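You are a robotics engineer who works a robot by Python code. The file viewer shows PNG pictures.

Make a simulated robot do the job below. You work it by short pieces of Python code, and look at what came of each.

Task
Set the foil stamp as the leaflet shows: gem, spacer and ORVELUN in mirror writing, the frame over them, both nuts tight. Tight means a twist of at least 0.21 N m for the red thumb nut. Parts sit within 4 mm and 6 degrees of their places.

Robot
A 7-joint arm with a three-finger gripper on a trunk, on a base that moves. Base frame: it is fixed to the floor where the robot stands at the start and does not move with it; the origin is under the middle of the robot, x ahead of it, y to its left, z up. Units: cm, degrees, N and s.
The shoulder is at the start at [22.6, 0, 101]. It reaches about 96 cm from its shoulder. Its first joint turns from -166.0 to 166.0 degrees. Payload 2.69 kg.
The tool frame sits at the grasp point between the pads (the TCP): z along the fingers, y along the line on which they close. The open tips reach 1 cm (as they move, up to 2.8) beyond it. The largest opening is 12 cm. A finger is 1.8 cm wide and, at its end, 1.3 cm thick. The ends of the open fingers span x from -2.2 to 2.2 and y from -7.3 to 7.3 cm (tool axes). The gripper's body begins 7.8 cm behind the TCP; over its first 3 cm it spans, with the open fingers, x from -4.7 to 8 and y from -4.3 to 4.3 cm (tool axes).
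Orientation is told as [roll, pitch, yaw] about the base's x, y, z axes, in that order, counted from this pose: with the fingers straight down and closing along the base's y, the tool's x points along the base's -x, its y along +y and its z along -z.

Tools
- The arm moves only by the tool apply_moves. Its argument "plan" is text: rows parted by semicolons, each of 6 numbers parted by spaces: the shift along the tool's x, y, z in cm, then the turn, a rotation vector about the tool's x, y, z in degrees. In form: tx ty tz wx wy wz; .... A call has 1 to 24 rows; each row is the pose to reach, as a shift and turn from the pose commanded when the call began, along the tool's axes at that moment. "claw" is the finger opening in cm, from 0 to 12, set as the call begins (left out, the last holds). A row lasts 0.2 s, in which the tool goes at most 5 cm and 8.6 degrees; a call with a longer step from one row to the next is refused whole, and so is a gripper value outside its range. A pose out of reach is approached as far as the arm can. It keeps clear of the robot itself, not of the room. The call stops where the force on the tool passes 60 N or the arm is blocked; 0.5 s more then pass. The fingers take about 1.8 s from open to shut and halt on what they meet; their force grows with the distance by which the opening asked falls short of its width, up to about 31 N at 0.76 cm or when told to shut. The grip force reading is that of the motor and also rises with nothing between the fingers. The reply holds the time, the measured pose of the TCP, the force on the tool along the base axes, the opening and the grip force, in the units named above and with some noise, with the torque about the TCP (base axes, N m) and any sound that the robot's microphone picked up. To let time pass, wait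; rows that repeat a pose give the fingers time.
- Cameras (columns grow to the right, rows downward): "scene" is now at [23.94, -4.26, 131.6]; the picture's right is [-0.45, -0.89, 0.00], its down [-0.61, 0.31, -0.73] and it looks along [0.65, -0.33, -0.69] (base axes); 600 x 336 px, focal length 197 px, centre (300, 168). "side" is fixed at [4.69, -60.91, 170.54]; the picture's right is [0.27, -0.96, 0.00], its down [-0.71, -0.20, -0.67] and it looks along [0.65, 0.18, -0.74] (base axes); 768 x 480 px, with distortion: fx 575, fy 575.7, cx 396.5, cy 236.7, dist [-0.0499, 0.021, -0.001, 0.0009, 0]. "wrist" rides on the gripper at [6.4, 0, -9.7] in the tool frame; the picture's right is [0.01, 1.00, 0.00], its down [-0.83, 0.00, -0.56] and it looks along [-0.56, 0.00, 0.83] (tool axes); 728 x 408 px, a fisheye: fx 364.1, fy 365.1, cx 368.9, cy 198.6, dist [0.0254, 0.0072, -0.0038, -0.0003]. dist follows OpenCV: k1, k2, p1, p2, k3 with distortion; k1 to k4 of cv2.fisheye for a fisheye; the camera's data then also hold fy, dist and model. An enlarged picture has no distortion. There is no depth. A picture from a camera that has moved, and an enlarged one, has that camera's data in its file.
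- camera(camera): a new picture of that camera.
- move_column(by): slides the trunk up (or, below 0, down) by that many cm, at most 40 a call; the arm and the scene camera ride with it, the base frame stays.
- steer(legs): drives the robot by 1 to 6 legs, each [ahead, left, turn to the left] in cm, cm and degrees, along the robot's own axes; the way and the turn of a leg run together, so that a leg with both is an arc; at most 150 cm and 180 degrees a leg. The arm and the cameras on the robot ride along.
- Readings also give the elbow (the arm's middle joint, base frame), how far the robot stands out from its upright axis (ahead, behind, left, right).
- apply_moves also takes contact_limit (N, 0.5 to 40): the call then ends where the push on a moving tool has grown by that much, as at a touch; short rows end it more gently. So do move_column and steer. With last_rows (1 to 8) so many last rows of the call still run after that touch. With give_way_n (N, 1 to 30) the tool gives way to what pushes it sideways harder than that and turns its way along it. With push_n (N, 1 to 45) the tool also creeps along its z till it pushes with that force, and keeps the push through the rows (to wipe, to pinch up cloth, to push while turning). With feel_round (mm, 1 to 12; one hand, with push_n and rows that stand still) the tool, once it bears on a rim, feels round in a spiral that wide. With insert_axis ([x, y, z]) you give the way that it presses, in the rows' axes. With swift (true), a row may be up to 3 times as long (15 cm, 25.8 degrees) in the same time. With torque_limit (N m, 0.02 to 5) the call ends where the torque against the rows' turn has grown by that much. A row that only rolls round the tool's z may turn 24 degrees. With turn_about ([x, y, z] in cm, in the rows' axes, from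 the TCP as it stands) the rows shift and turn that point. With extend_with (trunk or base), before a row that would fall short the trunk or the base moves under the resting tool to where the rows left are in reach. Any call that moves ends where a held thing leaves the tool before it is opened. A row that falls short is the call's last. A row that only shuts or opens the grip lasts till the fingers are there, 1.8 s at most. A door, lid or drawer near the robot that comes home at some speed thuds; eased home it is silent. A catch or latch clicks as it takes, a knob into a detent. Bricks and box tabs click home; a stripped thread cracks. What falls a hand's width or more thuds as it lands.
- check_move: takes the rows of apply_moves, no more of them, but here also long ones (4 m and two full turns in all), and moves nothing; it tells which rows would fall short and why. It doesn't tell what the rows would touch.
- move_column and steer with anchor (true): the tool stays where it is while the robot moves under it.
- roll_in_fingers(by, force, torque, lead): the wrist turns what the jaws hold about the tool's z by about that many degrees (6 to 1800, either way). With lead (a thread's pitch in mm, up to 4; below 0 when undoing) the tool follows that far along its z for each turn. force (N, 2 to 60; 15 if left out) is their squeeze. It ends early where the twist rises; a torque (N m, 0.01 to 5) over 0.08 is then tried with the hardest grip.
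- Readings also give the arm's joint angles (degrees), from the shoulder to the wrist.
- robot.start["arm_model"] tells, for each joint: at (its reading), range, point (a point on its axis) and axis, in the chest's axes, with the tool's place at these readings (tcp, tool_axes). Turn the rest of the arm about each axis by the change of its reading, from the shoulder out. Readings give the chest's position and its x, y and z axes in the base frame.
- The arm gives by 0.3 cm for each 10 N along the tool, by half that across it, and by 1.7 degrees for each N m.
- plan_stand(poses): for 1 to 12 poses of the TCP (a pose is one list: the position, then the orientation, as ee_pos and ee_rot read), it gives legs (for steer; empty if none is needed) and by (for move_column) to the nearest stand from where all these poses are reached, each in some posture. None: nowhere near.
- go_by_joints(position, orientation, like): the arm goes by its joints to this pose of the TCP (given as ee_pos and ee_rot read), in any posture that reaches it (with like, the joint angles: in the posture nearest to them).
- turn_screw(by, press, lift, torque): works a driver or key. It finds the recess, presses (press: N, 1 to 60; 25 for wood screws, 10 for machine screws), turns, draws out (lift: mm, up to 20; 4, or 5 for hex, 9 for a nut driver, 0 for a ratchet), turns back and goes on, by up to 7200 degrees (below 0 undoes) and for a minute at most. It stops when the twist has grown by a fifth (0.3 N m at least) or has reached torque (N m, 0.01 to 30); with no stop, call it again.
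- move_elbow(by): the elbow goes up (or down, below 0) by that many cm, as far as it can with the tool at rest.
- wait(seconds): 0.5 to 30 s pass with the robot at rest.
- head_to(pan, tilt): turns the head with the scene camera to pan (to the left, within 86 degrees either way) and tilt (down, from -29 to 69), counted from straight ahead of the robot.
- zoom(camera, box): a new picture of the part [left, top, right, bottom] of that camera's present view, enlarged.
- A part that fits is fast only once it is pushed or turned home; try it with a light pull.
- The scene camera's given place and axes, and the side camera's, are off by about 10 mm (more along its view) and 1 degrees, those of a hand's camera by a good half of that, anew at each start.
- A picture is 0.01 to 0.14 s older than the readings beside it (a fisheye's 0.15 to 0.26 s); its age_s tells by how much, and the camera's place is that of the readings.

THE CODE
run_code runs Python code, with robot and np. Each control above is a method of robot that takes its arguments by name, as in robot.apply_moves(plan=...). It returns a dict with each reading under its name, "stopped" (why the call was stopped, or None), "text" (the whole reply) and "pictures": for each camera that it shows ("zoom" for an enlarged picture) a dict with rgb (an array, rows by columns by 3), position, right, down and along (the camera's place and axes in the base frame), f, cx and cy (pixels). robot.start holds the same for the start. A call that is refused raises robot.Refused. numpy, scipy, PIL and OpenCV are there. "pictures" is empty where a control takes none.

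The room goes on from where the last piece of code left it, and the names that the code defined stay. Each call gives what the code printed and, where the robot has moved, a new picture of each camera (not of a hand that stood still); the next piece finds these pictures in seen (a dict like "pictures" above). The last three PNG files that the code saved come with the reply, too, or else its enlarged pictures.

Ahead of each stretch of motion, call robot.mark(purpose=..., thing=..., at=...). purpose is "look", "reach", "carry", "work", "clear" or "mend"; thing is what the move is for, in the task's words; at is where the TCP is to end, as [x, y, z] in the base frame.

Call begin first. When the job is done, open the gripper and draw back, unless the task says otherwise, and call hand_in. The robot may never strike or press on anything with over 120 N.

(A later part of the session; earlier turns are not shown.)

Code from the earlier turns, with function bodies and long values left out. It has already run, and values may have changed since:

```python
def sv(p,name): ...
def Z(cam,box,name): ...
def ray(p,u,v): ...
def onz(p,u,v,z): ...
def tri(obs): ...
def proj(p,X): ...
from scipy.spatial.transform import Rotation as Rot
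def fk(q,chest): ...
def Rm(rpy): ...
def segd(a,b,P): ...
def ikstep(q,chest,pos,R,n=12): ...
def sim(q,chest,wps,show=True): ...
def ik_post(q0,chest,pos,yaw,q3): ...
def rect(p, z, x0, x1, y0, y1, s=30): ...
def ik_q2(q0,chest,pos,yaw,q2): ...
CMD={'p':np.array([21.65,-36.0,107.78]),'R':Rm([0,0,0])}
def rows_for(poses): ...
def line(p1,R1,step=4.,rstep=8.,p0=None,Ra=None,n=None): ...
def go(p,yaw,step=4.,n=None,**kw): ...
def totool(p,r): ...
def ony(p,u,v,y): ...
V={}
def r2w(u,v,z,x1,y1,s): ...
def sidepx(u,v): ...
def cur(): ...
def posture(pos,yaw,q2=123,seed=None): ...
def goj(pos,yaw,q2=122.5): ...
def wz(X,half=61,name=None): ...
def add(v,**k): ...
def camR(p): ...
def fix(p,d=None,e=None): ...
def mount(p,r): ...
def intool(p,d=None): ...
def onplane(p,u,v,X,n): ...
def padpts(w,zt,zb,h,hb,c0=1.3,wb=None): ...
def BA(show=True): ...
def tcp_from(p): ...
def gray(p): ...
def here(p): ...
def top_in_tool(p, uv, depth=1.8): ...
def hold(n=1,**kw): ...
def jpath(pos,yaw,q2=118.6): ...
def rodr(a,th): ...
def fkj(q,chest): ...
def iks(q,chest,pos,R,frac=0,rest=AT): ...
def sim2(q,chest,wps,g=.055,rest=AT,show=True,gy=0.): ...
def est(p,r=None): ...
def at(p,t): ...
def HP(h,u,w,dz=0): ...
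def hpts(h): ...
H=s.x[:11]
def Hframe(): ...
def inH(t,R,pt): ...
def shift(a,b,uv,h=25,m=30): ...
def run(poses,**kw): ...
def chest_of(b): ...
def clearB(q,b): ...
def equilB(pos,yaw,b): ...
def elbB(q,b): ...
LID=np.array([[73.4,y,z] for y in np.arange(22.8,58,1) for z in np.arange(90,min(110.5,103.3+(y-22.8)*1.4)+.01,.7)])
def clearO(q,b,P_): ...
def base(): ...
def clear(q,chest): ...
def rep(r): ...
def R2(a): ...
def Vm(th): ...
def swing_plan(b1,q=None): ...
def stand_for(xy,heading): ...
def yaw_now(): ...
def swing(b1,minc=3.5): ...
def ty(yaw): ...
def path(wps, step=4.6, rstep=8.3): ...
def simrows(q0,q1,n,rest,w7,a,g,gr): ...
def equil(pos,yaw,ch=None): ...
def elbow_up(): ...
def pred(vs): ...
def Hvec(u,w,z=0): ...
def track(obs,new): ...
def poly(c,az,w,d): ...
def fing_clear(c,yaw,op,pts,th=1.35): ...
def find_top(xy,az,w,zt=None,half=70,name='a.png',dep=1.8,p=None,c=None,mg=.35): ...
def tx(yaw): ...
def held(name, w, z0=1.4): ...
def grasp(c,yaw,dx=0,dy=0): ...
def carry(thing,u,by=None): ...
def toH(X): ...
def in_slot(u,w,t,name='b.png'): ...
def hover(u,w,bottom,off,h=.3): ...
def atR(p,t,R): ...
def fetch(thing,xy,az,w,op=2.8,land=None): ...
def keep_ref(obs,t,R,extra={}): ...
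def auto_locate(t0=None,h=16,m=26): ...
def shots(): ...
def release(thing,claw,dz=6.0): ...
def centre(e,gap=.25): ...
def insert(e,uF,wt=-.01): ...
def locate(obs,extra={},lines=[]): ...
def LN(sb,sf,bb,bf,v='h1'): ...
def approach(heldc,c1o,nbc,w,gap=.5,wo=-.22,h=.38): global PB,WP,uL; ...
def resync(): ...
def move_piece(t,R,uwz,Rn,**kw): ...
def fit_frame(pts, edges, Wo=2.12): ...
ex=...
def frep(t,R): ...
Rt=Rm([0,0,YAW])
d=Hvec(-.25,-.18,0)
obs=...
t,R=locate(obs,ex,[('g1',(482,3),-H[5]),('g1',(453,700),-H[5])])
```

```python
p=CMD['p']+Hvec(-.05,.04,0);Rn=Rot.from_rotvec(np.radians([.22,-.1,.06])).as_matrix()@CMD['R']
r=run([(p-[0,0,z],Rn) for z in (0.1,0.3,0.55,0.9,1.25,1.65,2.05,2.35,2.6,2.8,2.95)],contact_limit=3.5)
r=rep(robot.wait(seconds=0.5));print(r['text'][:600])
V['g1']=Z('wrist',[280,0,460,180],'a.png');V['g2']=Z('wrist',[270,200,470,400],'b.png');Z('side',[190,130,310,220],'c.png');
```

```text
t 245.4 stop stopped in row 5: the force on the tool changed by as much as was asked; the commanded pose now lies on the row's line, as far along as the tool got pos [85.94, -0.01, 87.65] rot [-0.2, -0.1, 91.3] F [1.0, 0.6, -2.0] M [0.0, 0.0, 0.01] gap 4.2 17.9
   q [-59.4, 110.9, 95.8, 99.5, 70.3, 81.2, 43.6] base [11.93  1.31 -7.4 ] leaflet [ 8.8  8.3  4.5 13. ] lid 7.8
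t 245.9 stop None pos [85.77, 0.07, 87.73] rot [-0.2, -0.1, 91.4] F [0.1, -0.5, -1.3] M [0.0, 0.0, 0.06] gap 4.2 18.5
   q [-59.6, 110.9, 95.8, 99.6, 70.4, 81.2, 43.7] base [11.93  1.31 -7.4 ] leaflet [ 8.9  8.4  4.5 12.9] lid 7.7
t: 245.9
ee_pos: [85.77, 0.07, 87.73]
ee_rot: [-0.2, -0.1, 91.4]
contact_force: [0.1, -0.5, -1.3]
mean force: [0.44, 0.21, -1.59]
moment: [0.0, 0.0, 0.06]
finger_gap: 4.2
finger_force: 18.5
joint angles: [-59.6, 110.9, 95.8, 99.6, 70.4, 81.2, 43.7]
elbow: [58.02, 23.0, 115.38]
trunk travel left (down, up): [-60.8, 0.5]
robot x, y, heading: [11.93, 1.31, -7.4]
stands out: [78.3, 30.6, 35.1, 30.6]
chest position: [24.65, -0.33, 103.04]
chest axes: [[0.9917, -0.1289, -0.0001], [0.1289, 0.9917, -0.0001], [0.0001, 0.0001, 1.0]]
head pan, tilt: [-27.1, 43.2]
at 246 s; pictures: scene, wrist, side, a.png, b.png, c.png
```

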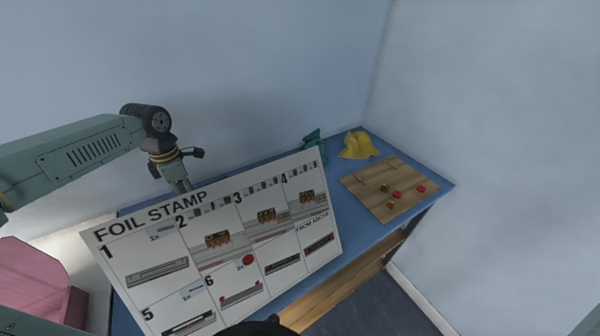

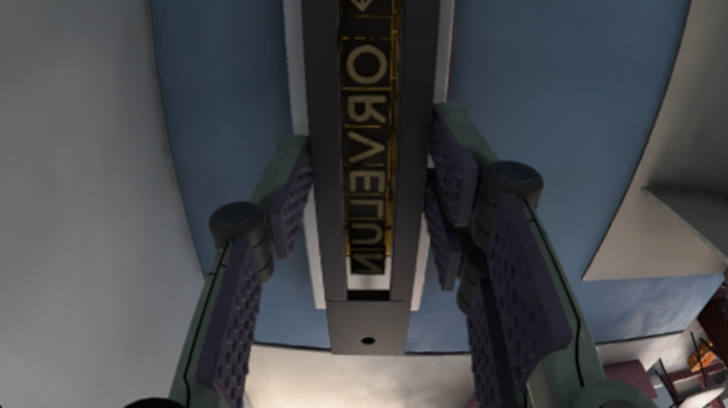

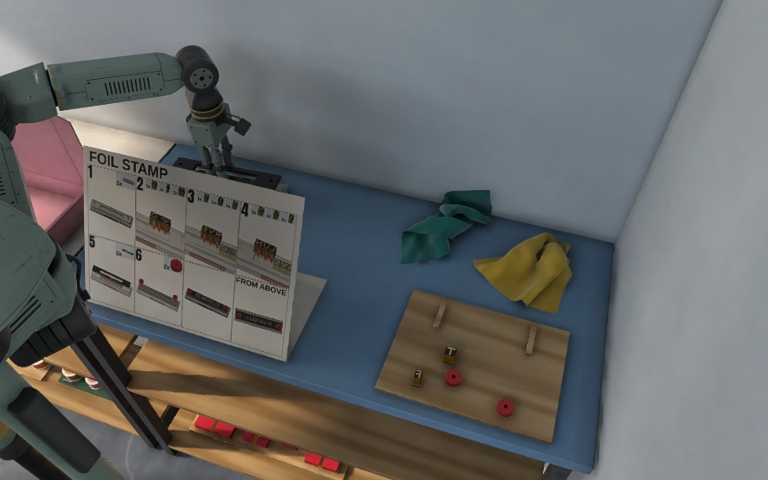

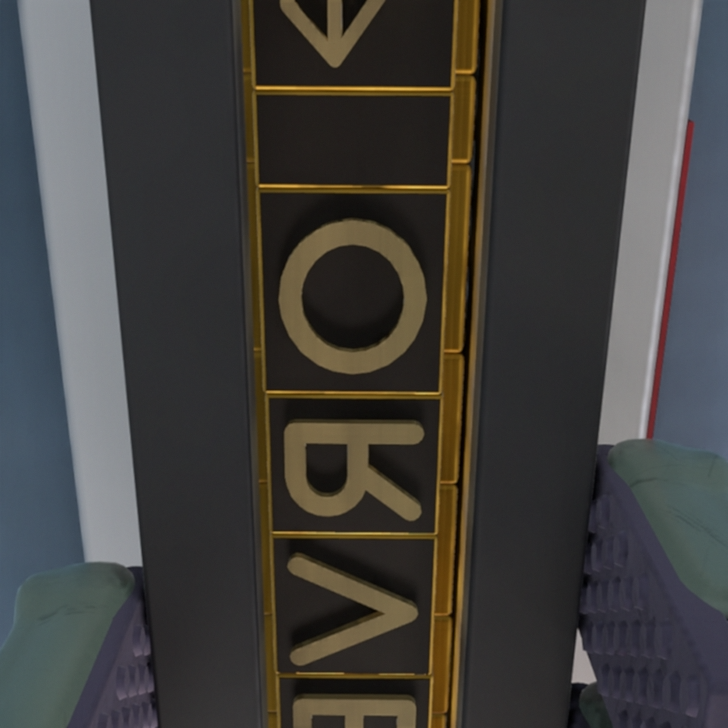

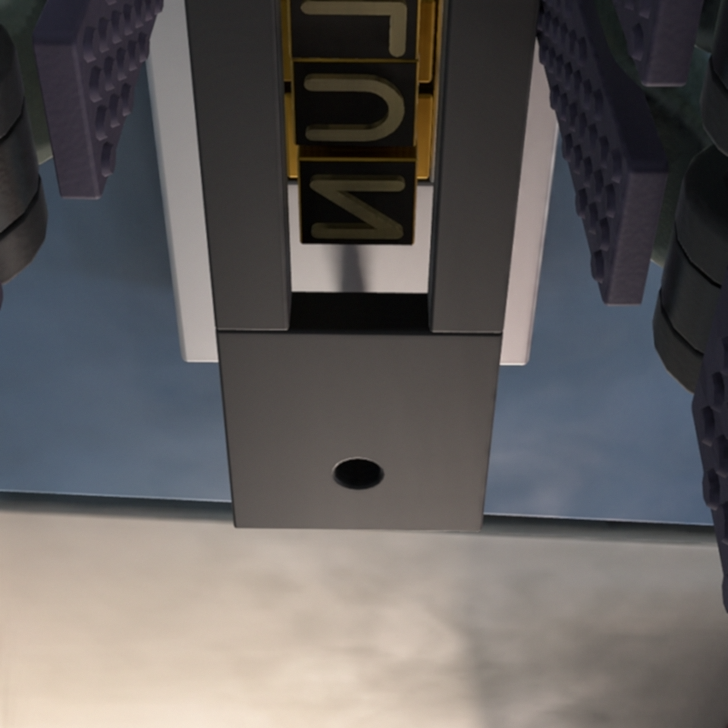

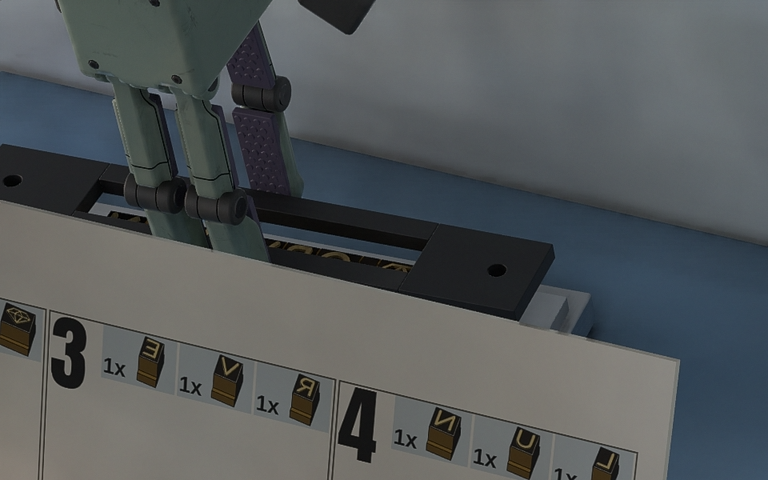

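```python
pts=[('g2',k,np.array(uv,float)) for k,uv in dict(h=(358,473), wb=(287,330), wf=(431,332), jb=(215,330), jf=(504,333), eb=(233,528), ef=(482,531), bb=(292,292), bf=(429,293)).items()]
edges=[('g1',k,uv) for k,l in dict(ob=[(90,3),(142,560)], of=[(646,3),(602,440)], ib=[(232,3),(262,725)], iff=[(502,3),(463,725)]).items() for uv in l]
FO,FR,FD=fit_frame(pts,edges)
obs=dict(g1=dict(g1=(254,89),g2=(452,91),s1=(258,187),s2=(449,188),o1=(265,394),o2=(442,395),r1=(270,535),r2=(438,536),v1=(275,676),v2=(432,677)),g2=dict(l1=(294,60),l2=(418,61),n1=(301,243),n2=(413,244)))
t,R=locate(obs,ex,[('g1',(483,3),-H[5]),('g1',(455,700),-H[5])])
frep(t,R);print(t, Rot.from_matrix(R@Rt.T).as_rotvec()*57.3, CMD['p'])
Z('wrist',[348,320,388,360],'a.png');Z('wrist',[320,0,420,100],'b.png');Z('side',[245,168,285,193],'c.png');
```

```text
frame [ 0.125 -0.008  1.823 -0.409 -0.014 -0.127  1.039  7.394 12.416  0.754] 
 [ 0.3  0.3  1.5  0.5 -0.8  0.2 -0.1 -0.4  0.   0.1  0.5  0.1  0.3  0.3 -0.4 -0.8 -0.8 -0.2 -0.3 -0.1  0.8 -1.9 -0.4 -0.2  1.6  0.1 -0.   0.8 -0.5 -1.5]
TCP-cmd [0.126 0.293 0.366] rot [ 0.022  0.063 -0.142] res [1.6 0.5 1.4 1.  0.7 2.4 1.4 1.4 1.1 1.5 2.5 0.6 1.3 1.1] [ 4.3 -0.3]
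c [ 0.007 -0.073  3.034]
L [10.837 -0.057  3.043]
R [-10.823  -0.088   3.025]
Lb [10.838 -0.061  2.263]
Rb [-10.822  -0.091   2.245]
[85.835  0.032 87.628] [ 0.037 -0.163 -0.214] [85.709 -0.261 87.262]
at 246 s; pictures: a.png, b.png, c.png
```

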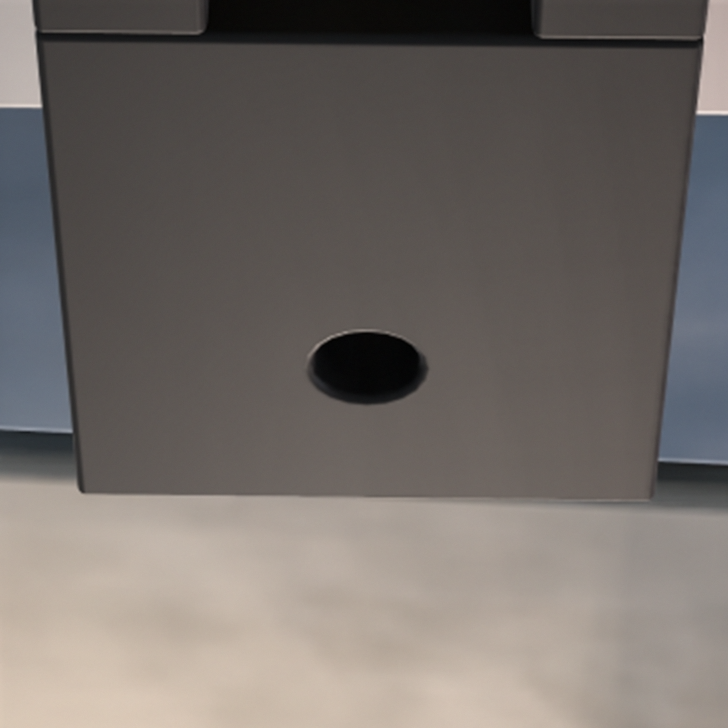

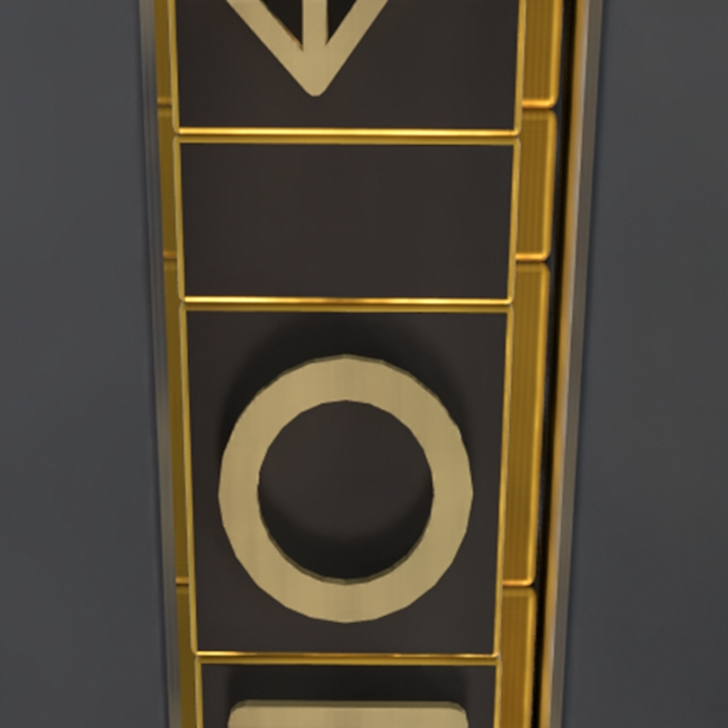

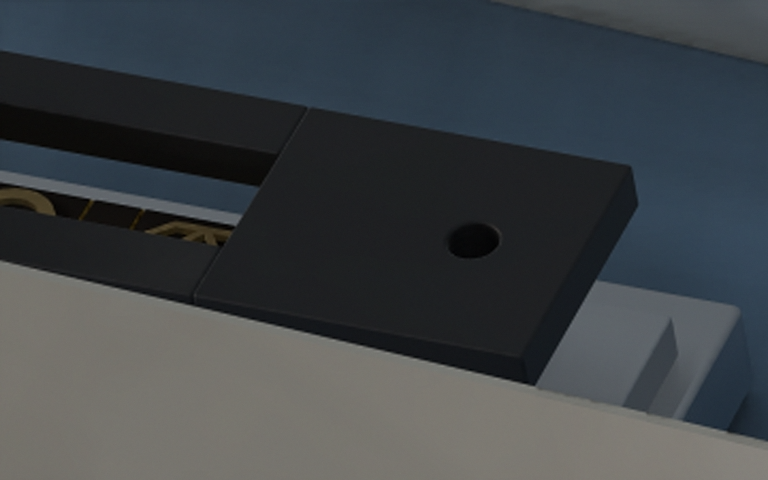

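```python
CMD['p'][2]=87.68
p=CMD['p']+Hvec(-.015,.075,0);Rn=Rot.from_rotvec(np.radians([0,0,.06])).as_matrix()@CMD['R']
r=run([(p-[0,0,z],Rn) for z in (0.02,0.3,0.7,1.1,1.55,1.95,2.25,2.45)],contact_limit=5)
r=rep(robot.wait(seconds=0.5));print(r['mean force'])
V['g1']=Z('wrist',[280,0,460,180],'a.png');V['g2']=Z('wrist',[270,200,470,400],'b.png');Z('side',[190,130,310,220],'c.png');
```

```text
t 247.9 stop None pos [85.88, 0.03, 85.43] rot [-0.2, -0.1, 91.3] F [0.2, 0.3, 0.1] M [0.04, 0.01, -0.04] gap 4.2 18.6
   q [-59.4, 106.3, 95.3, 100.0, 74.9, 82.2, 42.2] base [11.93  1.31 -7.4 ] leaflet [ 7.8  7.3  3.  13.1] lid 5.7
t 248.4 stop None pos [85.88, 0.03, 85.42] rot [-0.2, -0.1, 91.3] F [0.9, 0.1, 0.0] M [-0.01, 0.0, 0.0] gap 4.2 18.6
   q [-59.4, 106.3, 95.3, 100.1, 74.9, 82.2, 42.2] base [11.93  1.31 -7.4 ] leaflet [ 7.8  7.3  3.  13. ] lid 5.7
[0.09, 0.24, 0.69]
at 248 s; pictures: scene, wrist, side, a.png, b.png, c.png
```

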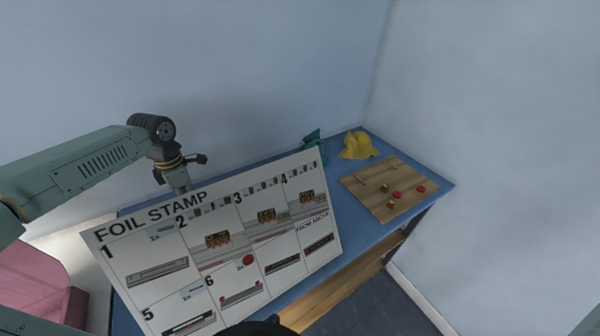

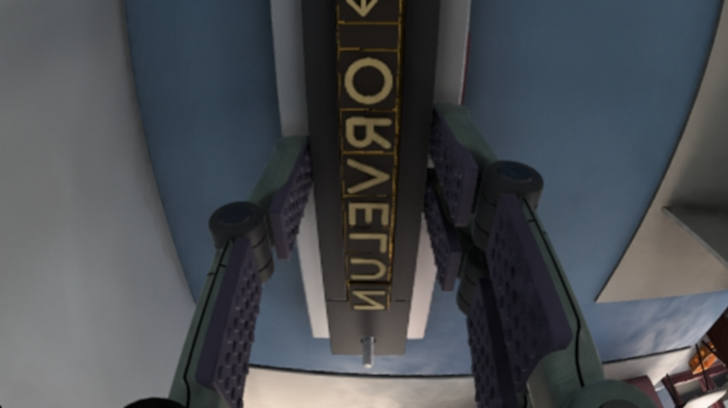

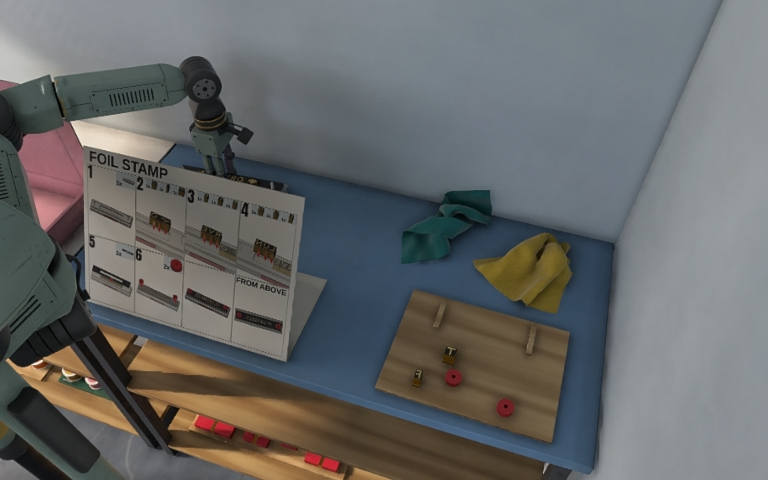

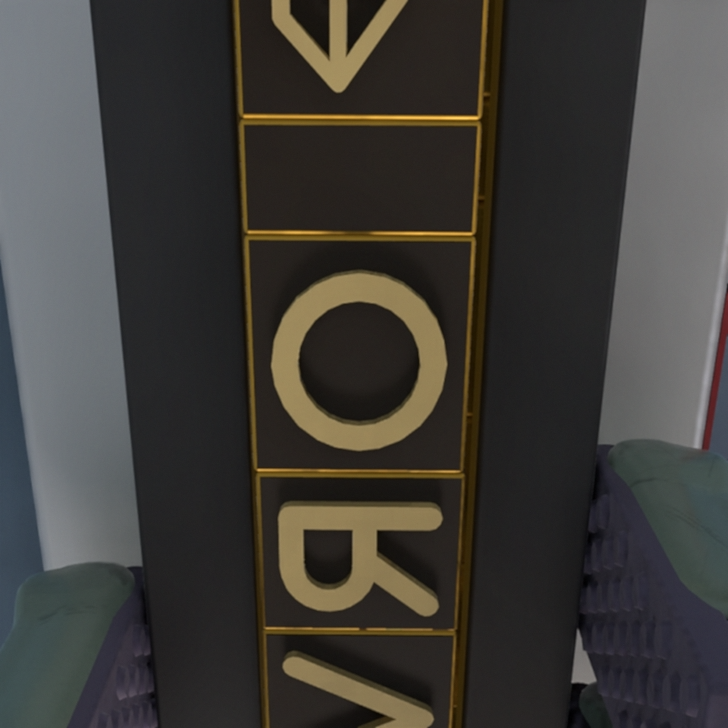

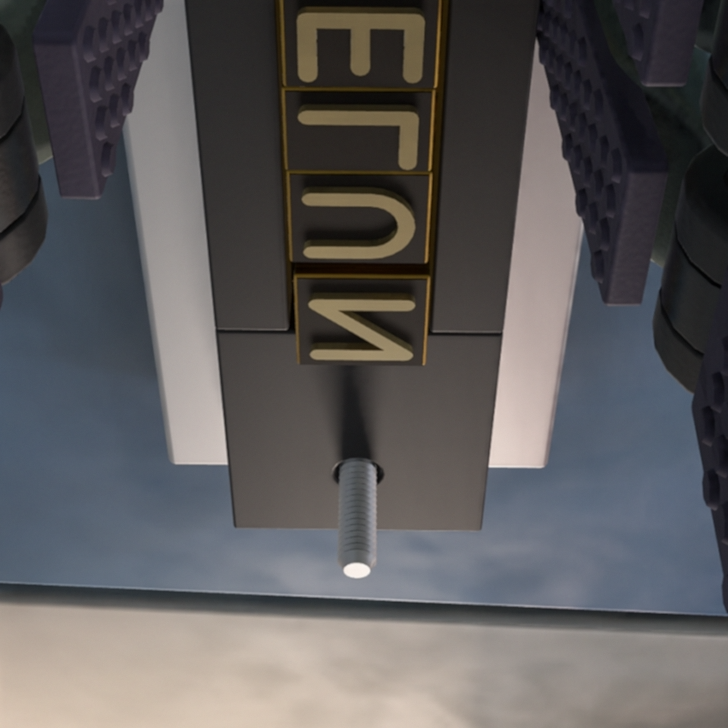

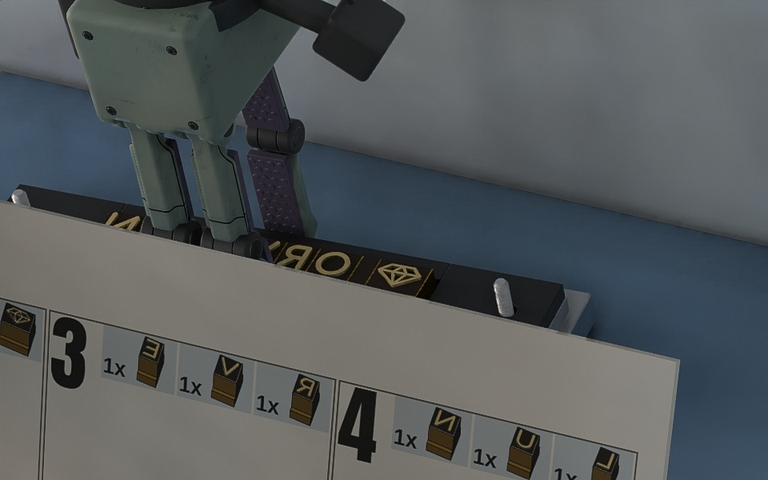

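```python
obs=dict(g1=dict(g1=(241,119),g2=(482,120),s1=(245,235),s2=(476,236),o1=(256,473),o2=(465,474),r1=(264,630),r2=(457,631)),g2=dict(e1=(283,90),e2=(435,91),l1=(286,172),l2=(431,173),n1=(298,364),n2=(426,365)))
t,R=locate(obs,ex,[])
frep(t,R);print(t, Rot.from_matrix(R@Rt.T).as_rotvec()*57.3, CMD['p'])
c=atR(V['g2'],t,R);print('stud top',[toH(onz(c,357,570,H[2]+z)).round(3) for z in (2.3,2.43,2.6)], 'hole',toH(onz(c,358,473,H[2]+.8)))
V['st']=Z('wrist',[345,328,391,374],'a.png');Z('side',[120,240,200,320],'b.png');Z('side',[175,255,300,345],'c.png');
```

```text
TCP-cmd [0.131 0.331 0.075] rot [ 0.048  0.016 -0.09 ] res [0.5 1.6 1.2 1.5 0.4 2.5 2.  2.2 1.5 1.2 1.5 1.1 1.1 1.5] []
c [0.031 0.008 0.711]
L [10.861  0.011  0.727]
R [-10.799   0.004   0.695]
Lb [10.862  0.008 -0.053]
Rb [-10.797   0.     -0.085]
[85.915  0.058 85.305] [ 0.072 -0.147 -0.153] [85.784 -0.274 85.23 ]
stud top [array([10.967,  0.019,  2.3  ]), array([10.743,  0.019,  2.43 ]), array([10.449,  0.019,  2.6  ])] hole [10.745  0.016  0.8  ]
at 248 s; pictures: a.png, b.png, c.png
```

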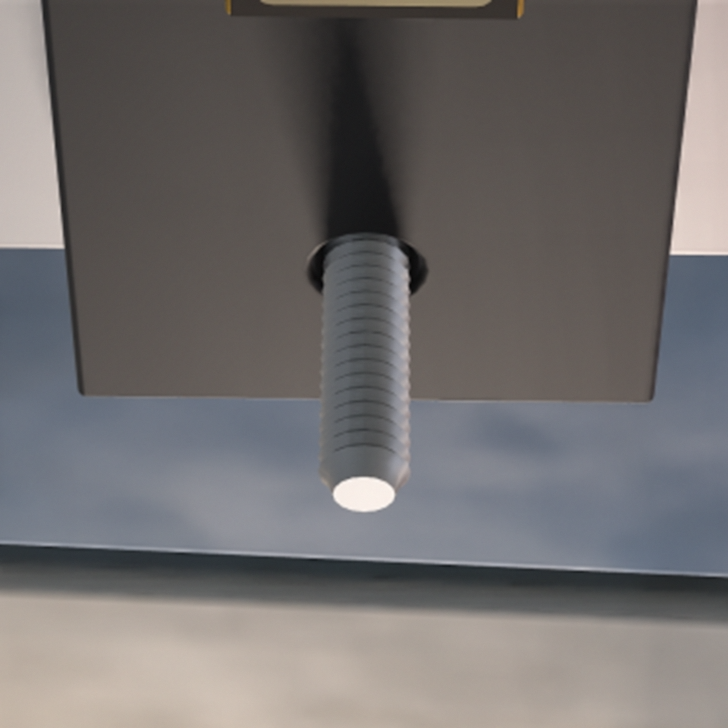

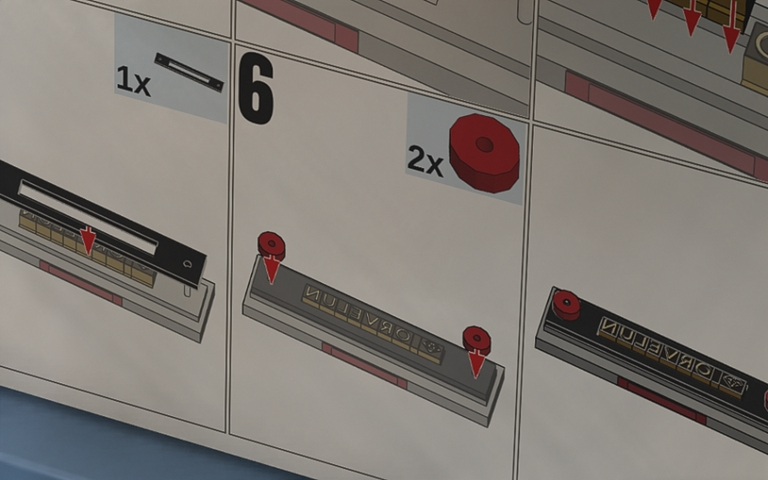

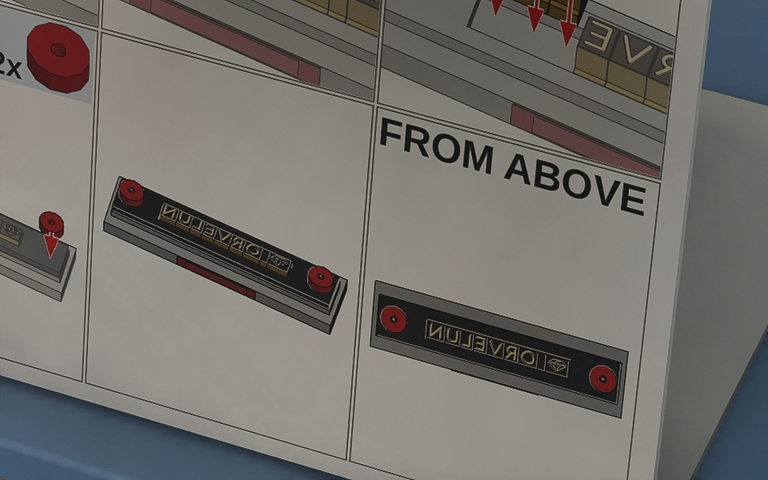

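```python
am=robot.start['arm_model']
import time
SL=HP(H,10.8,0,0);SR=HP(H,-10.8,0,0)
t0=time.time();q=equilB([*SR[:2],87.2],181.5,np.array([12,16,0.]));print(q,time.time()-t0)
```

```text
[-14.187  98.661  88.984  82.512  81.548  92.121 -70.073] 0.013105630874633789
at 248 s; pictures: none, as the robot has not moved
```

```python
for nm,S,yw in(('R',SR,181.5),('L',SL,1.5)):
  for hd in (0,-7,-15,-25):
    print(nm,'heading',hd)
    for bx in (6,9,12,14):
        row=[]
        for by in range(-16,33,4):
            b=np.array([bx,by,hd],float);q=equilB([*S[:2],87.0],yw,b);c,Rz=chest_of(b);e=np.linalg.norm(c+Rz@fk(q,np.zeros(3))[0]-[*S[:2],87.0])
            row.append('%4.1f/%4.1f%s'%(clearB(q,b).min(),clearO(q,b,LID).min(),'!' if e>.5 else ' '))
        print('  x',bx,' '.join(row))
print(list(range(-16,33,4)))
```

```text
R heading 0
  x 6 -2.1/16.3  -1.3/14.7  -0.6/12.5  -1.6/10.5  -2.2/ 8.7  -2.1/ 7.2  -1.9/ 6.0  -1.5/ 5.1  -1.3/ 4.6  -1.4/ 4.6  -1.7/ 5.1  -2.5/ 6.6  -1.4/12.3 
  x 9 -1.5/14.9  -0.6/12.5  -1.8/10.2  -2.2/ 8.0  -1.9/ 6.2  -1.1/ 4.5  -0.3/ 3.2   0.4/ 2.2   0.9/ 1.5   1.1/ 1.2   0.8/ 1.4   0.1/ 2.2  -1.3/ 4.1 
  x 12 -0.8/13.1  -1.8/10.4  -2.3/ 7.9  -1.8/ 5.7  -0.7/ 3.7   0.2/ 2.0   1.0/ 0.5   1.8/-0.6   2.7/-1.3   3.6/-1.7   3.7/-1.7   3.2/-1.3   2.0/-0.2 
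  x 14 -1.1/11.9  -2.3/ 9.1  -2.1/ 6.5  -1.1/ 4.1  -0.5/ 2.0   0.1/ 0.3   0.9/-1.2   2.0/-2.2   3.1/-2.8   4.2/-3.2   5.0/-3.3   5.2/-3.1   4.2/-2.5 
R heading -7
  x 6 -2.6/17.6  -2.0/15.8  -1.1/14.1  -0.9/12.0  -1.8/10.0  -2.2/ 8.3  -2.1/ 6.9  -1.8/ 5.9  -1.5/ 5.1  -1.4/ 4.7  -1.6/ 4.9  -2.0/ 5.7  -2.7/ 7.8 
  x 9 -2.2/16.2  -1.2/14.4  -1.0/11.9  -2.0/ 9.6  -2.2/ 7.5  -1.7/ 5.7  -1.0/ 4.2  -0.2/ 3.0   0.5/ 2.1   0.8/ 1.6   0.9/ 1.4   0.5/ 1.8  -0.4/ 2.9 
  x 12 -1.7/14.9  -0.8/12.3  -2.1/ 9.7  -2.3/ 7.3  -1.5/ 5.1  -0.4/ 3.2   0.4/ 1.6   1.2/ 0.3   2.1/-0.7   3.0/-1.3   3.6/-1.6   3.4/-1.5   2.7/-0.9 
  x 14 -1.3/14.0  -1.6/11.0  -2.4/ 8.3  -1.9/ 5.8  -0.8/ 3.5  -0.4/ 1.5   0.3/-0.1   1.2/-1.4   2.3/-2.3   3.4/-2.9   4.4/-3.1   5.1/-3.2   4.8/-2.9 
R heading -15
  x 6 -3.0/19.3  -2.6/17.4  -1.9/15.7  -1.1/14.1  -0.9/12.0  -1.8/10.1  -2.2/ 8.5  -2.2/ 7.2  -2.0/ 6.3  -1.8/ 5.6  -1.8/ 5.4  -2.0/ 5.8  -2.5/ 7.0 
  x 9 -2.8/17.9  -2.1/16.0  -1.2/14.2  -1.1/11.7  -2.0/ 9.5  -2.2/ 7.6  -1.8/ 5.9  -1.1/ 4.4  -0.4/ 3.3   0.1/ 2.5   0.4/ 2.1   0.3/ 2.1  -0.3/ 2.7 
  x 12 -2.6/16.6  -1.6/14.7  -1.0/12.1  -2.2/ 9.5  -2.3/ 7.1  -1.5/ 5.1  -0.4/ 3.2   0.6/ 1.7   1.3/ 0.5   2.2/-0.4   3.0/-0.9   3.1/-1.1   2.7/-0.8 
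  x 14 -2.4/15.8  -1.2/13.6  -1.8/10.7  -2.5/ 8.0  -1.9/ 5.6  -0.7/ 3.4  -0.2/ 1.6   0.5/-0.0   1.5/-1.2   2.5/-2.1   3.5/-2.6   4.4/-2.8   4.7/-2.7 
R heading -25
  x 6 -3.0/21.9  -3.0/19.9  -2.8/18.0  -2.2/16.3  -1.5/14.8  -0.6/13.0  -1.4/11.2  -2.0/ 9.7  -2.2/ 8.5  -2.3/ 7.6  -2.3/ 7.1  -2.4/ 7.1  -2.5/ 7.7 
  x 9 -3.0/20.4  -2.9/18.4  -2.3/16.5  -1.5/14.8  -0.6/12.6  -1.7/10.4  -2.2/ 8.5  -2.1/ 6.9  -1.7/ 5.6  -1.2/ 4.5  -0.8/ 3.8  -0.7/ 3.5  -0.9/ 3.7 
  x 12 -3.2/19.1  -2.7/17.0  -1.8/15.1  -0.7/12.7  -1.9/10.2  -2.3/ 8.0  -1.9/ 6.0  -1.1/ 4.2  -0.1/ 2.8   0.8/ 1.7   1.5/ 0.8   1.8/ 0.4   1.8/ 0.3 
  x 14 -3.2/18.3  -2.5/16.1  -1.4/14.1  -1.5/11.3  -2.4/ 8.7  -2.2/ 6.4  -1.2/ 4.3  -0.1/ 2.5   0.6/ 1.0   1.5/-0.2   2.4/-1.0   3.3/-1.5   3.7/-1.7 
L heading 0
  x 6 -2.3/ 7.0  -0.6/ 5.8   1.2/ 4.6   3.0/ 3.3   4.6/ 2.0   6.0/ 0.7   7.4/-0.6   8.5/-1.8   9.5/-3.0  10.3/-3.9  11.0/-4.7  11.5/-4.9  11.9/-4.8 
  x 9 -1.4/ 6.4   0.4/ 5.2   2.2/ 3.8   4.0/ 2.5   5.6/ 1.1   7.1/-0.3   8.4/-1.6   9.5/-3.0  10.5/-4.0  11.4/-4.7  12.0/-4.8  12.5/-4.6  12.8/-3.9 
  x 12 -0.7/ 5.9   1.2/ 4.6   3.0/ 3.2   4.8/ 1.7   6.5/ 0.2   8.0/-1.3   9.3/-2.8  10.4/-4.1  11.4/-4.8  12.2/-4.8  12.8/-4.0  12.8/-3.0  12.8/-2.2 
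  x 14 -0.3/ 5.6   1.6/ 4.2   3.5/ 2.7   5.3/ 1.2   7.0/-0.4   8.5/-1.9   9.8/-3.6  11.0/-4.7  12.0/-4.7  12.8/-4.1  12.8/-3.0  12.8/-2.6  12.8/-3.9 
L heading -7
  x 6 -3.0/ 7.9  -1.8/ 6.7  -0.1/ 5.5   1.7/ 4.2   3.4/ 2.9   5.0/ 1.6   6.4/ 0.3   7.7/-0.9   8.8/-2.1   9.7/-3.2  10.5/-4.0  11.1/-4.8  11.6/-4.8 
  x 9 -2.5/ 7.3  -0.9/ 6.1   0.9/ 4.8   2.7/ 3.5   4.4/ 2.0   6.0/ 0.7   7.4/-0.7   8.7/-2.0   9.8/-3.4  10.8/-4.3  11.5/-4.9  12.2/-4.9  12.6/-4.4 
  x 12 -2.0/ 6.8  -0.2/ 5.5   1.7/ 4.1   3.5/ 2.7   5.3/ 1.2   6.9/-0.3   8.3/-1.7   9.6/-3.3  10.7/-4.3  11.7/-4.8  12.4/-4.9  12.8/-3.8  12.8/-2.8 
  x 14 -1.6/ 6.5   0.2/ 5.2   2.2/ 3.7   4.0/ 2.2   5.8/ 0.7   7.4/-0.9   8.9/-2.4  10.2/-4.0  11.3/-4.7  12.2/-4.7  12.8/-3.9  12.8/-2.7  12.8/-2.9 
L heading -15
  x 6 -3.1/ 9.1  -2.9/ 7.8  -1.6/ 6.5   0.1/ 5.3   1.9/ 4.1   3.6/ 2.8   5.1/ 1.5   6.5/ 0.2   7.7/-1.0   8.8/-2.1   9.7/-3.2  10.4/-4.0  11.0/-4.7 
  x 9 -2.9/ 8.4  -2.3/ 7.2  -0.7/ 5.9   1.2/ 4.6   2.9/ 3.3   4.6/ 1.9   6.2/ 0.5   7.6/-0.9   8.8/-2.1   9.9/-3.4  10.8/-4.3  11.5/-4.9  12.1/-4.9 
  x 12 -2.9/ 7.9  -1.7/ 6.6   0.1/ 5.3   2.0/ 3.9   3.8/ 2.5   5.5/ 1.0   7.1/-0.5   8.5/-1.9   9.7/-3.4  10.8/-4.4  11.7/-4.7  12.4/-4.9  12.8/-3.8 
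  x 14 -2.7/ 7.6  -1.3/ 6.3   0.5/ 4.9   2.5/ 3.5   4.3/ 1.9   6.0/ 0.4   7.6/-1.2   9.0/-2.6  10.3/-4.2  11.3/-4.6  12.2/-4.6  12.8/-3.9  12.8/-2.7 
L heading -25
  x 6 -3.3/ 9.2  -3.1/ 9.2  -3.0/ 8.0  -2.0/ 6.8  -0.2/ 5.6   1.5/ 4.3   3.2/ 3.1   4.7/ 1.8   6.1/ 0.7   7.3/-0.5   8.3/-1.6   9.2/-2.7  10.0/-3.5 
  x 9 -3.1/ 9.2  -2.9/ 8.6  -2.5/ 7.3  -0.9/ 6.1   0.9/ 4.8   2.6/ 3.5   4.3/ 2.1   5.8/ 0.9   7.2/-0.5   8.4/-1.7   9.5/-3.0  10.4/-4.0  11.1/-4.8 
  x 12 -2.9/ 9.2  -2.9/ 8.0  -1.9/ 6.7  -0.1/ 5.5   1.8/ 4.1   3.6/ 2.7   5.3/ 1.2   6.8/-0.2   8.2/-1.6   9.4/-3.0  10.5/-4.2  11.3/-4.7  12.1/-4.9 
  x 14 -2.8/ 9.0  -2.8/ 7.7  -1.5/ 6.4   0.4/ 5.0   2.3/ 3.6   4.1/ 2.1   5.8/ 0.6   7.4/-0.9   8.8/-2.3  10.0/-3.9  11.1/-4.7  11.9/-4.7  12.6/-4.4 
[-16, -12, -8, -4, 0, 4, 8, 12, 16, 20, 24, 28, 32]
at 248 s; pictures: none, as the robot has not moved
```

```python
r=release('frame',5.3,6.3)
r=rep(robot.wait(seconds=0.5));resync()
V['k1']=Z('wrist',[270,0,470,200],'a.png');V['k2']=Z('wrist',[290,160,450,320],'b.png')
V['nb']=Z('side',[400,330,540,430],'c.png')
```

```text
t 250.3 stop None pos [85.87, -0.11, 91.8] rot [0.0, -0.1, 91.8] F [-0.6, -0.2, 0.8] M [-0.03, 0.01, -0.01] gap 5.28 0.0
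   q [-59.7, 110.5, 90.1, 97.7, 69.8, 87.2, 43.4] base [11.93  1.31 -7.4 ] leaflet [ 9.   8.5  5.7 13. ] lid 8.5
t 251.3 stop None pos [85.85, -0.1, 91.75] rot [-0.1, -0.1, 91.8] F [-0.1, 0.1, 0.8] M [0.02, 0.0, -0.01] gap 5.28 0.1
   q [-58.1, 123.6, 102.5, 97.8, 57.4, 75.3, 49.3] base [11.93  1.31 -7.4 ] leaflet [12.1 12.   9.  13. ] lid 13.4
t 251.8 stop None pos [85.78, -0.11, 91.66] rot [-0.1, -0.1, 91.8] F [-0.1, -0.4, 0.2] M [-0.03, -0.03, 0.03] gap 5.28 0.1
   q [-58.2, 123.5, 102.4, 97.8, 57.5, 75.3, 49.3] base [11.93  1.31 -7.4 ] leaflet [12.1 12.   8.9 13. ] lid 13.3
at 252 s; pictures: scene, wrist, side, a.png, b.png, c.png
```

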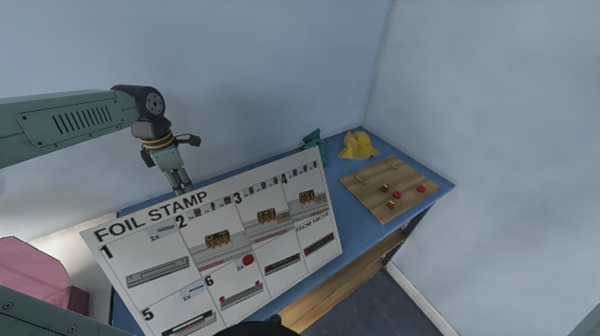

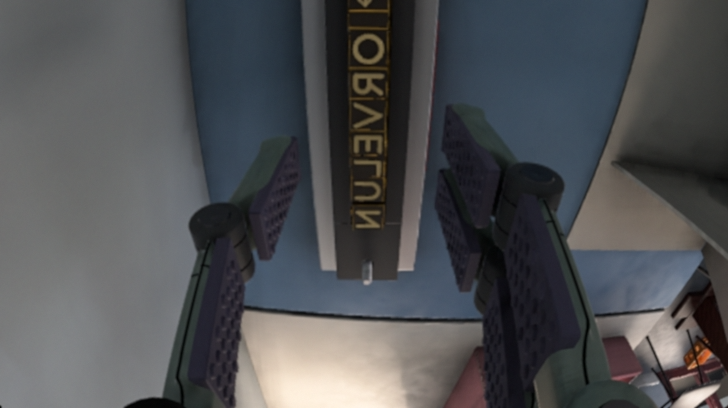

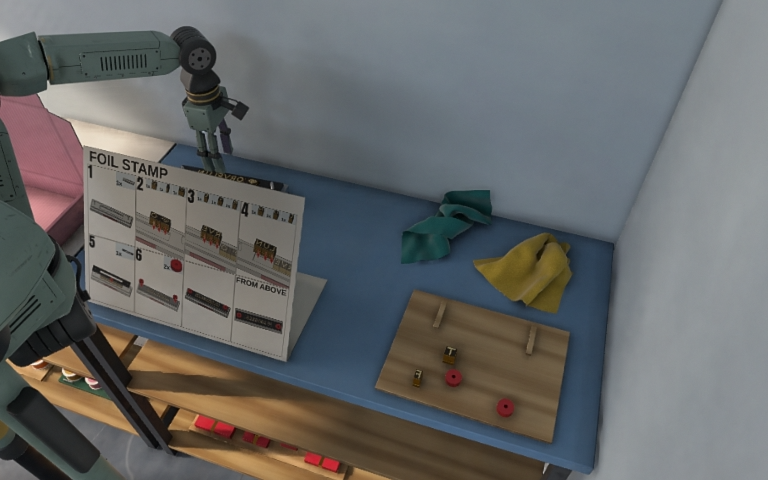

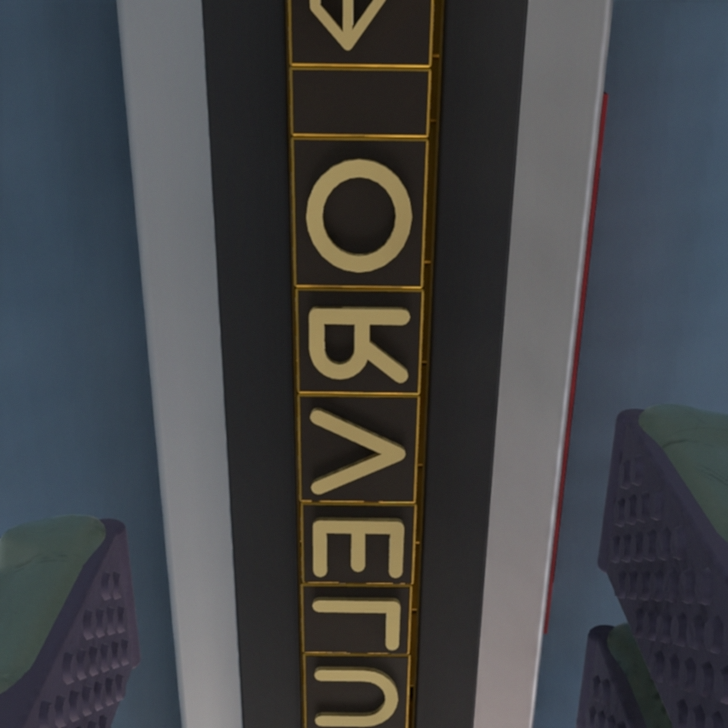

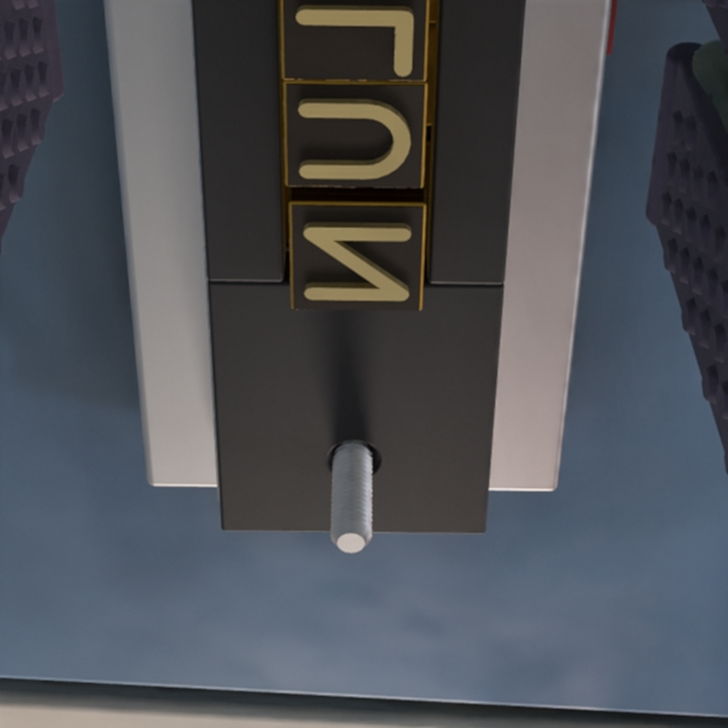

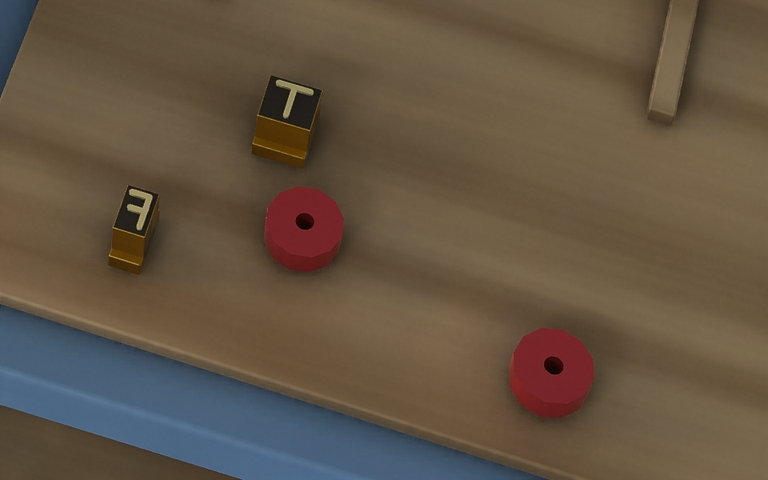

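```python
obs=dict(k1=dict(g1=(289,66),g2=(431,67),s1=(291,135),s2=(429,136),o1=(295,286),o2=(424,287),r1=(298,393),r2=(420,394),v1=(300,502),v2=(417,503),e1=(301,584),e2=(414,585)),k2=dict(l1=(283,81),l2=(427,82),n1=(291,308),n2=(423,310)))
t,R=locate(obs,ex,[])
c=atR(V['k2'],t,R)
for k,uv,z in(('stud',(350.5,543),2.43),('hole',(354,459),.76),('fjb',(208,282),.76),('fjf',(504,285),.76),('feb',(221,530),.76),('fef',(486,533),.76),('u1',(286,185),1.57),('u2',(424,187),1.57),('m1',(289,202),1.57),('m2',(426,203),1.57),('fwb',(285,282),.76),('fwf',(429,283),.76)):
    X=onz(c,*uv,H[2]+z);print(k,toH(X).round(3));ex[k]=X
for z in(-.6,-.8,-1):print('plate',toH(onz(c,149,485,H[2]+z)),toH(onz(c,557,491,H[2]+z)))
NUT=[np.array([52.95,-58.27]),np.array([49.85,-67.7])]
for land,hd in(([53,-58.3],-45),([54,-60],-45),([53,-58.3],-50),([53,-58.3],-55)):
    b1=stand_for(land,hd);print(b1,clearB(equilB([*NUT[0],84.1],53,b1),b1));swing_plan(b1)
# wall
w=robot.camera(camera='wrist')['pictures']['wrist'];cw=atR(w,t,R)
print([onz(cw,u,v,80.0).round(1) for u,v in((185,3),(192,110),(208,195))])
```

```text
TCP-cmd [ 0.097  0.018 -0.173] rot [-0.004  0.004 -0.109] res [1.4 0.8 0.7 1.5 0.7 1.5 1.  1.1 0.5 0.2 1.  1.7 1.5 1.1 0.2 1.5] []
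stud [10.744  0.037  2.43 ]
hole [10.696  0.002  0.76 ]
fjb [7.312 2.086 0.76 ]
fjf [ 7.308 -2.091  0.76 ]
feb [12.267  2.1    0.76 ]
fef [12.269 -2.102  0.76 ]
u1 [5.094 0.911 1.57 ]
u2 [ 5.102 -0.87   1.57 ]
m1 [5.361 0.876 1.57 ]
m2 [ 5.353 -0.904  1.57 ]
fwb [7.297 0.999 0.76 ]
fwf [ 7.287 -1.032  0.76 ]
plate [12.653  3.427 -0.6  ] [12.689 -3.394 -0.6  ]
plate [12.853  3.463 -0.8  ] [12.889 -3.429 -0.8  ]
plate [13.053  3.5   -1.   ] [13.089 -3.464 -1.   ]
[ -4.63  -12.134 -45.   ] [ 9.323  7.823  6.528 20.529]
leg [ -9.085 -19.727] -37.6 clr [11.777 10.559  5.394  1.996] tcp [[85.8, -0.1], [82.4, -13.3], [77.3, -25.9], [70.7, -37.7], [62.5, -48.6], [53.0, -58.3]]
[ -3.63  -13.834 -45.   ] [ 8.683  7.183  6.105 20.529]
leg [ -7.407 -20.83 ] -37.6 clr [11.675 10.443  5.733  3.007] tcp [[85.8, -0.1], [82.7, -13.6], [77.9, -26.5], [71.4, -38.7], [63.4, -49.9], [54.0, -60.0]]
[ -0.387  -7.287 -50.   ] [ 6.603  5.103  4.749 20.529]
leg [ -6.832 -13.771] -42.6 clr [11.467 10.208  5.624  2.739] tcp [[85.8, -0.1], [82.8, -13.4], [78.0, -26.2], [71.3, -38.1], [62.9, -48.9], [53.0, -58.3]]
[  4.262  -2.828 -55.   ] [ 3.85   2.35   3.102 20.529]
leg [-4.545 -7.733] -47.6 clr [10.911  9.7    5.908  3.489] tcp [[85.8, -0.1], [83.3, -13.6], [78.6, -26.5], [71.9, -38.5], [63.3, -49.2], [53.0, -58.3]]
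[array([97. , -5.7, 80. ]), array([97.5,  1.2, 80. ]), array([97.6,  7.8, 80. ])]
at 252 s; pictures: none, as the robot has not moved
```

```python
robot.mark(purpose='reach',thing='first red thumb nut',at=[52.95,-58.27,84.2])
b1=stand_for([54.6,-61.2],-46);print(b1,clearB(equilB([*NUT[0],84.1],53,b1),b1));r=swing(b1)
V['n1']=wz(np.r_[NUT[0],82.45],name='a.png')
```

```text
[ -2.216 -14.036 -46.   ] [ 7.77   6.27   5.489 20.529]
leg [ -5.852 -20.45 ] -38.6 clr [11.544 10.305  6.018  3.836] tcp [[85.8, -0.1], [83.0, -13.8], [78.3, -27.0], [72.0, -39.4], [64.0, -50.9], [54.6, -61.2]]
steer None
t 254.7 stop None pos [54.14, -61.84, 91.62] rot [-0.2, -0.1, 52.6] F [-0.8, 0.8, 0.1] M [-0.01, 0.0, 0.02] gap 5.28 0.0
   q [-58.2, 123.5, 102.4, 97.8, 57.5, 75.4, 49.3] base [ -2.2  -14.22 -46.5 ] leaflet [19.2 17.7 16.6 24. ] lid 54.7
at 255 s; pictures: scene, wrist, side, a.png
```

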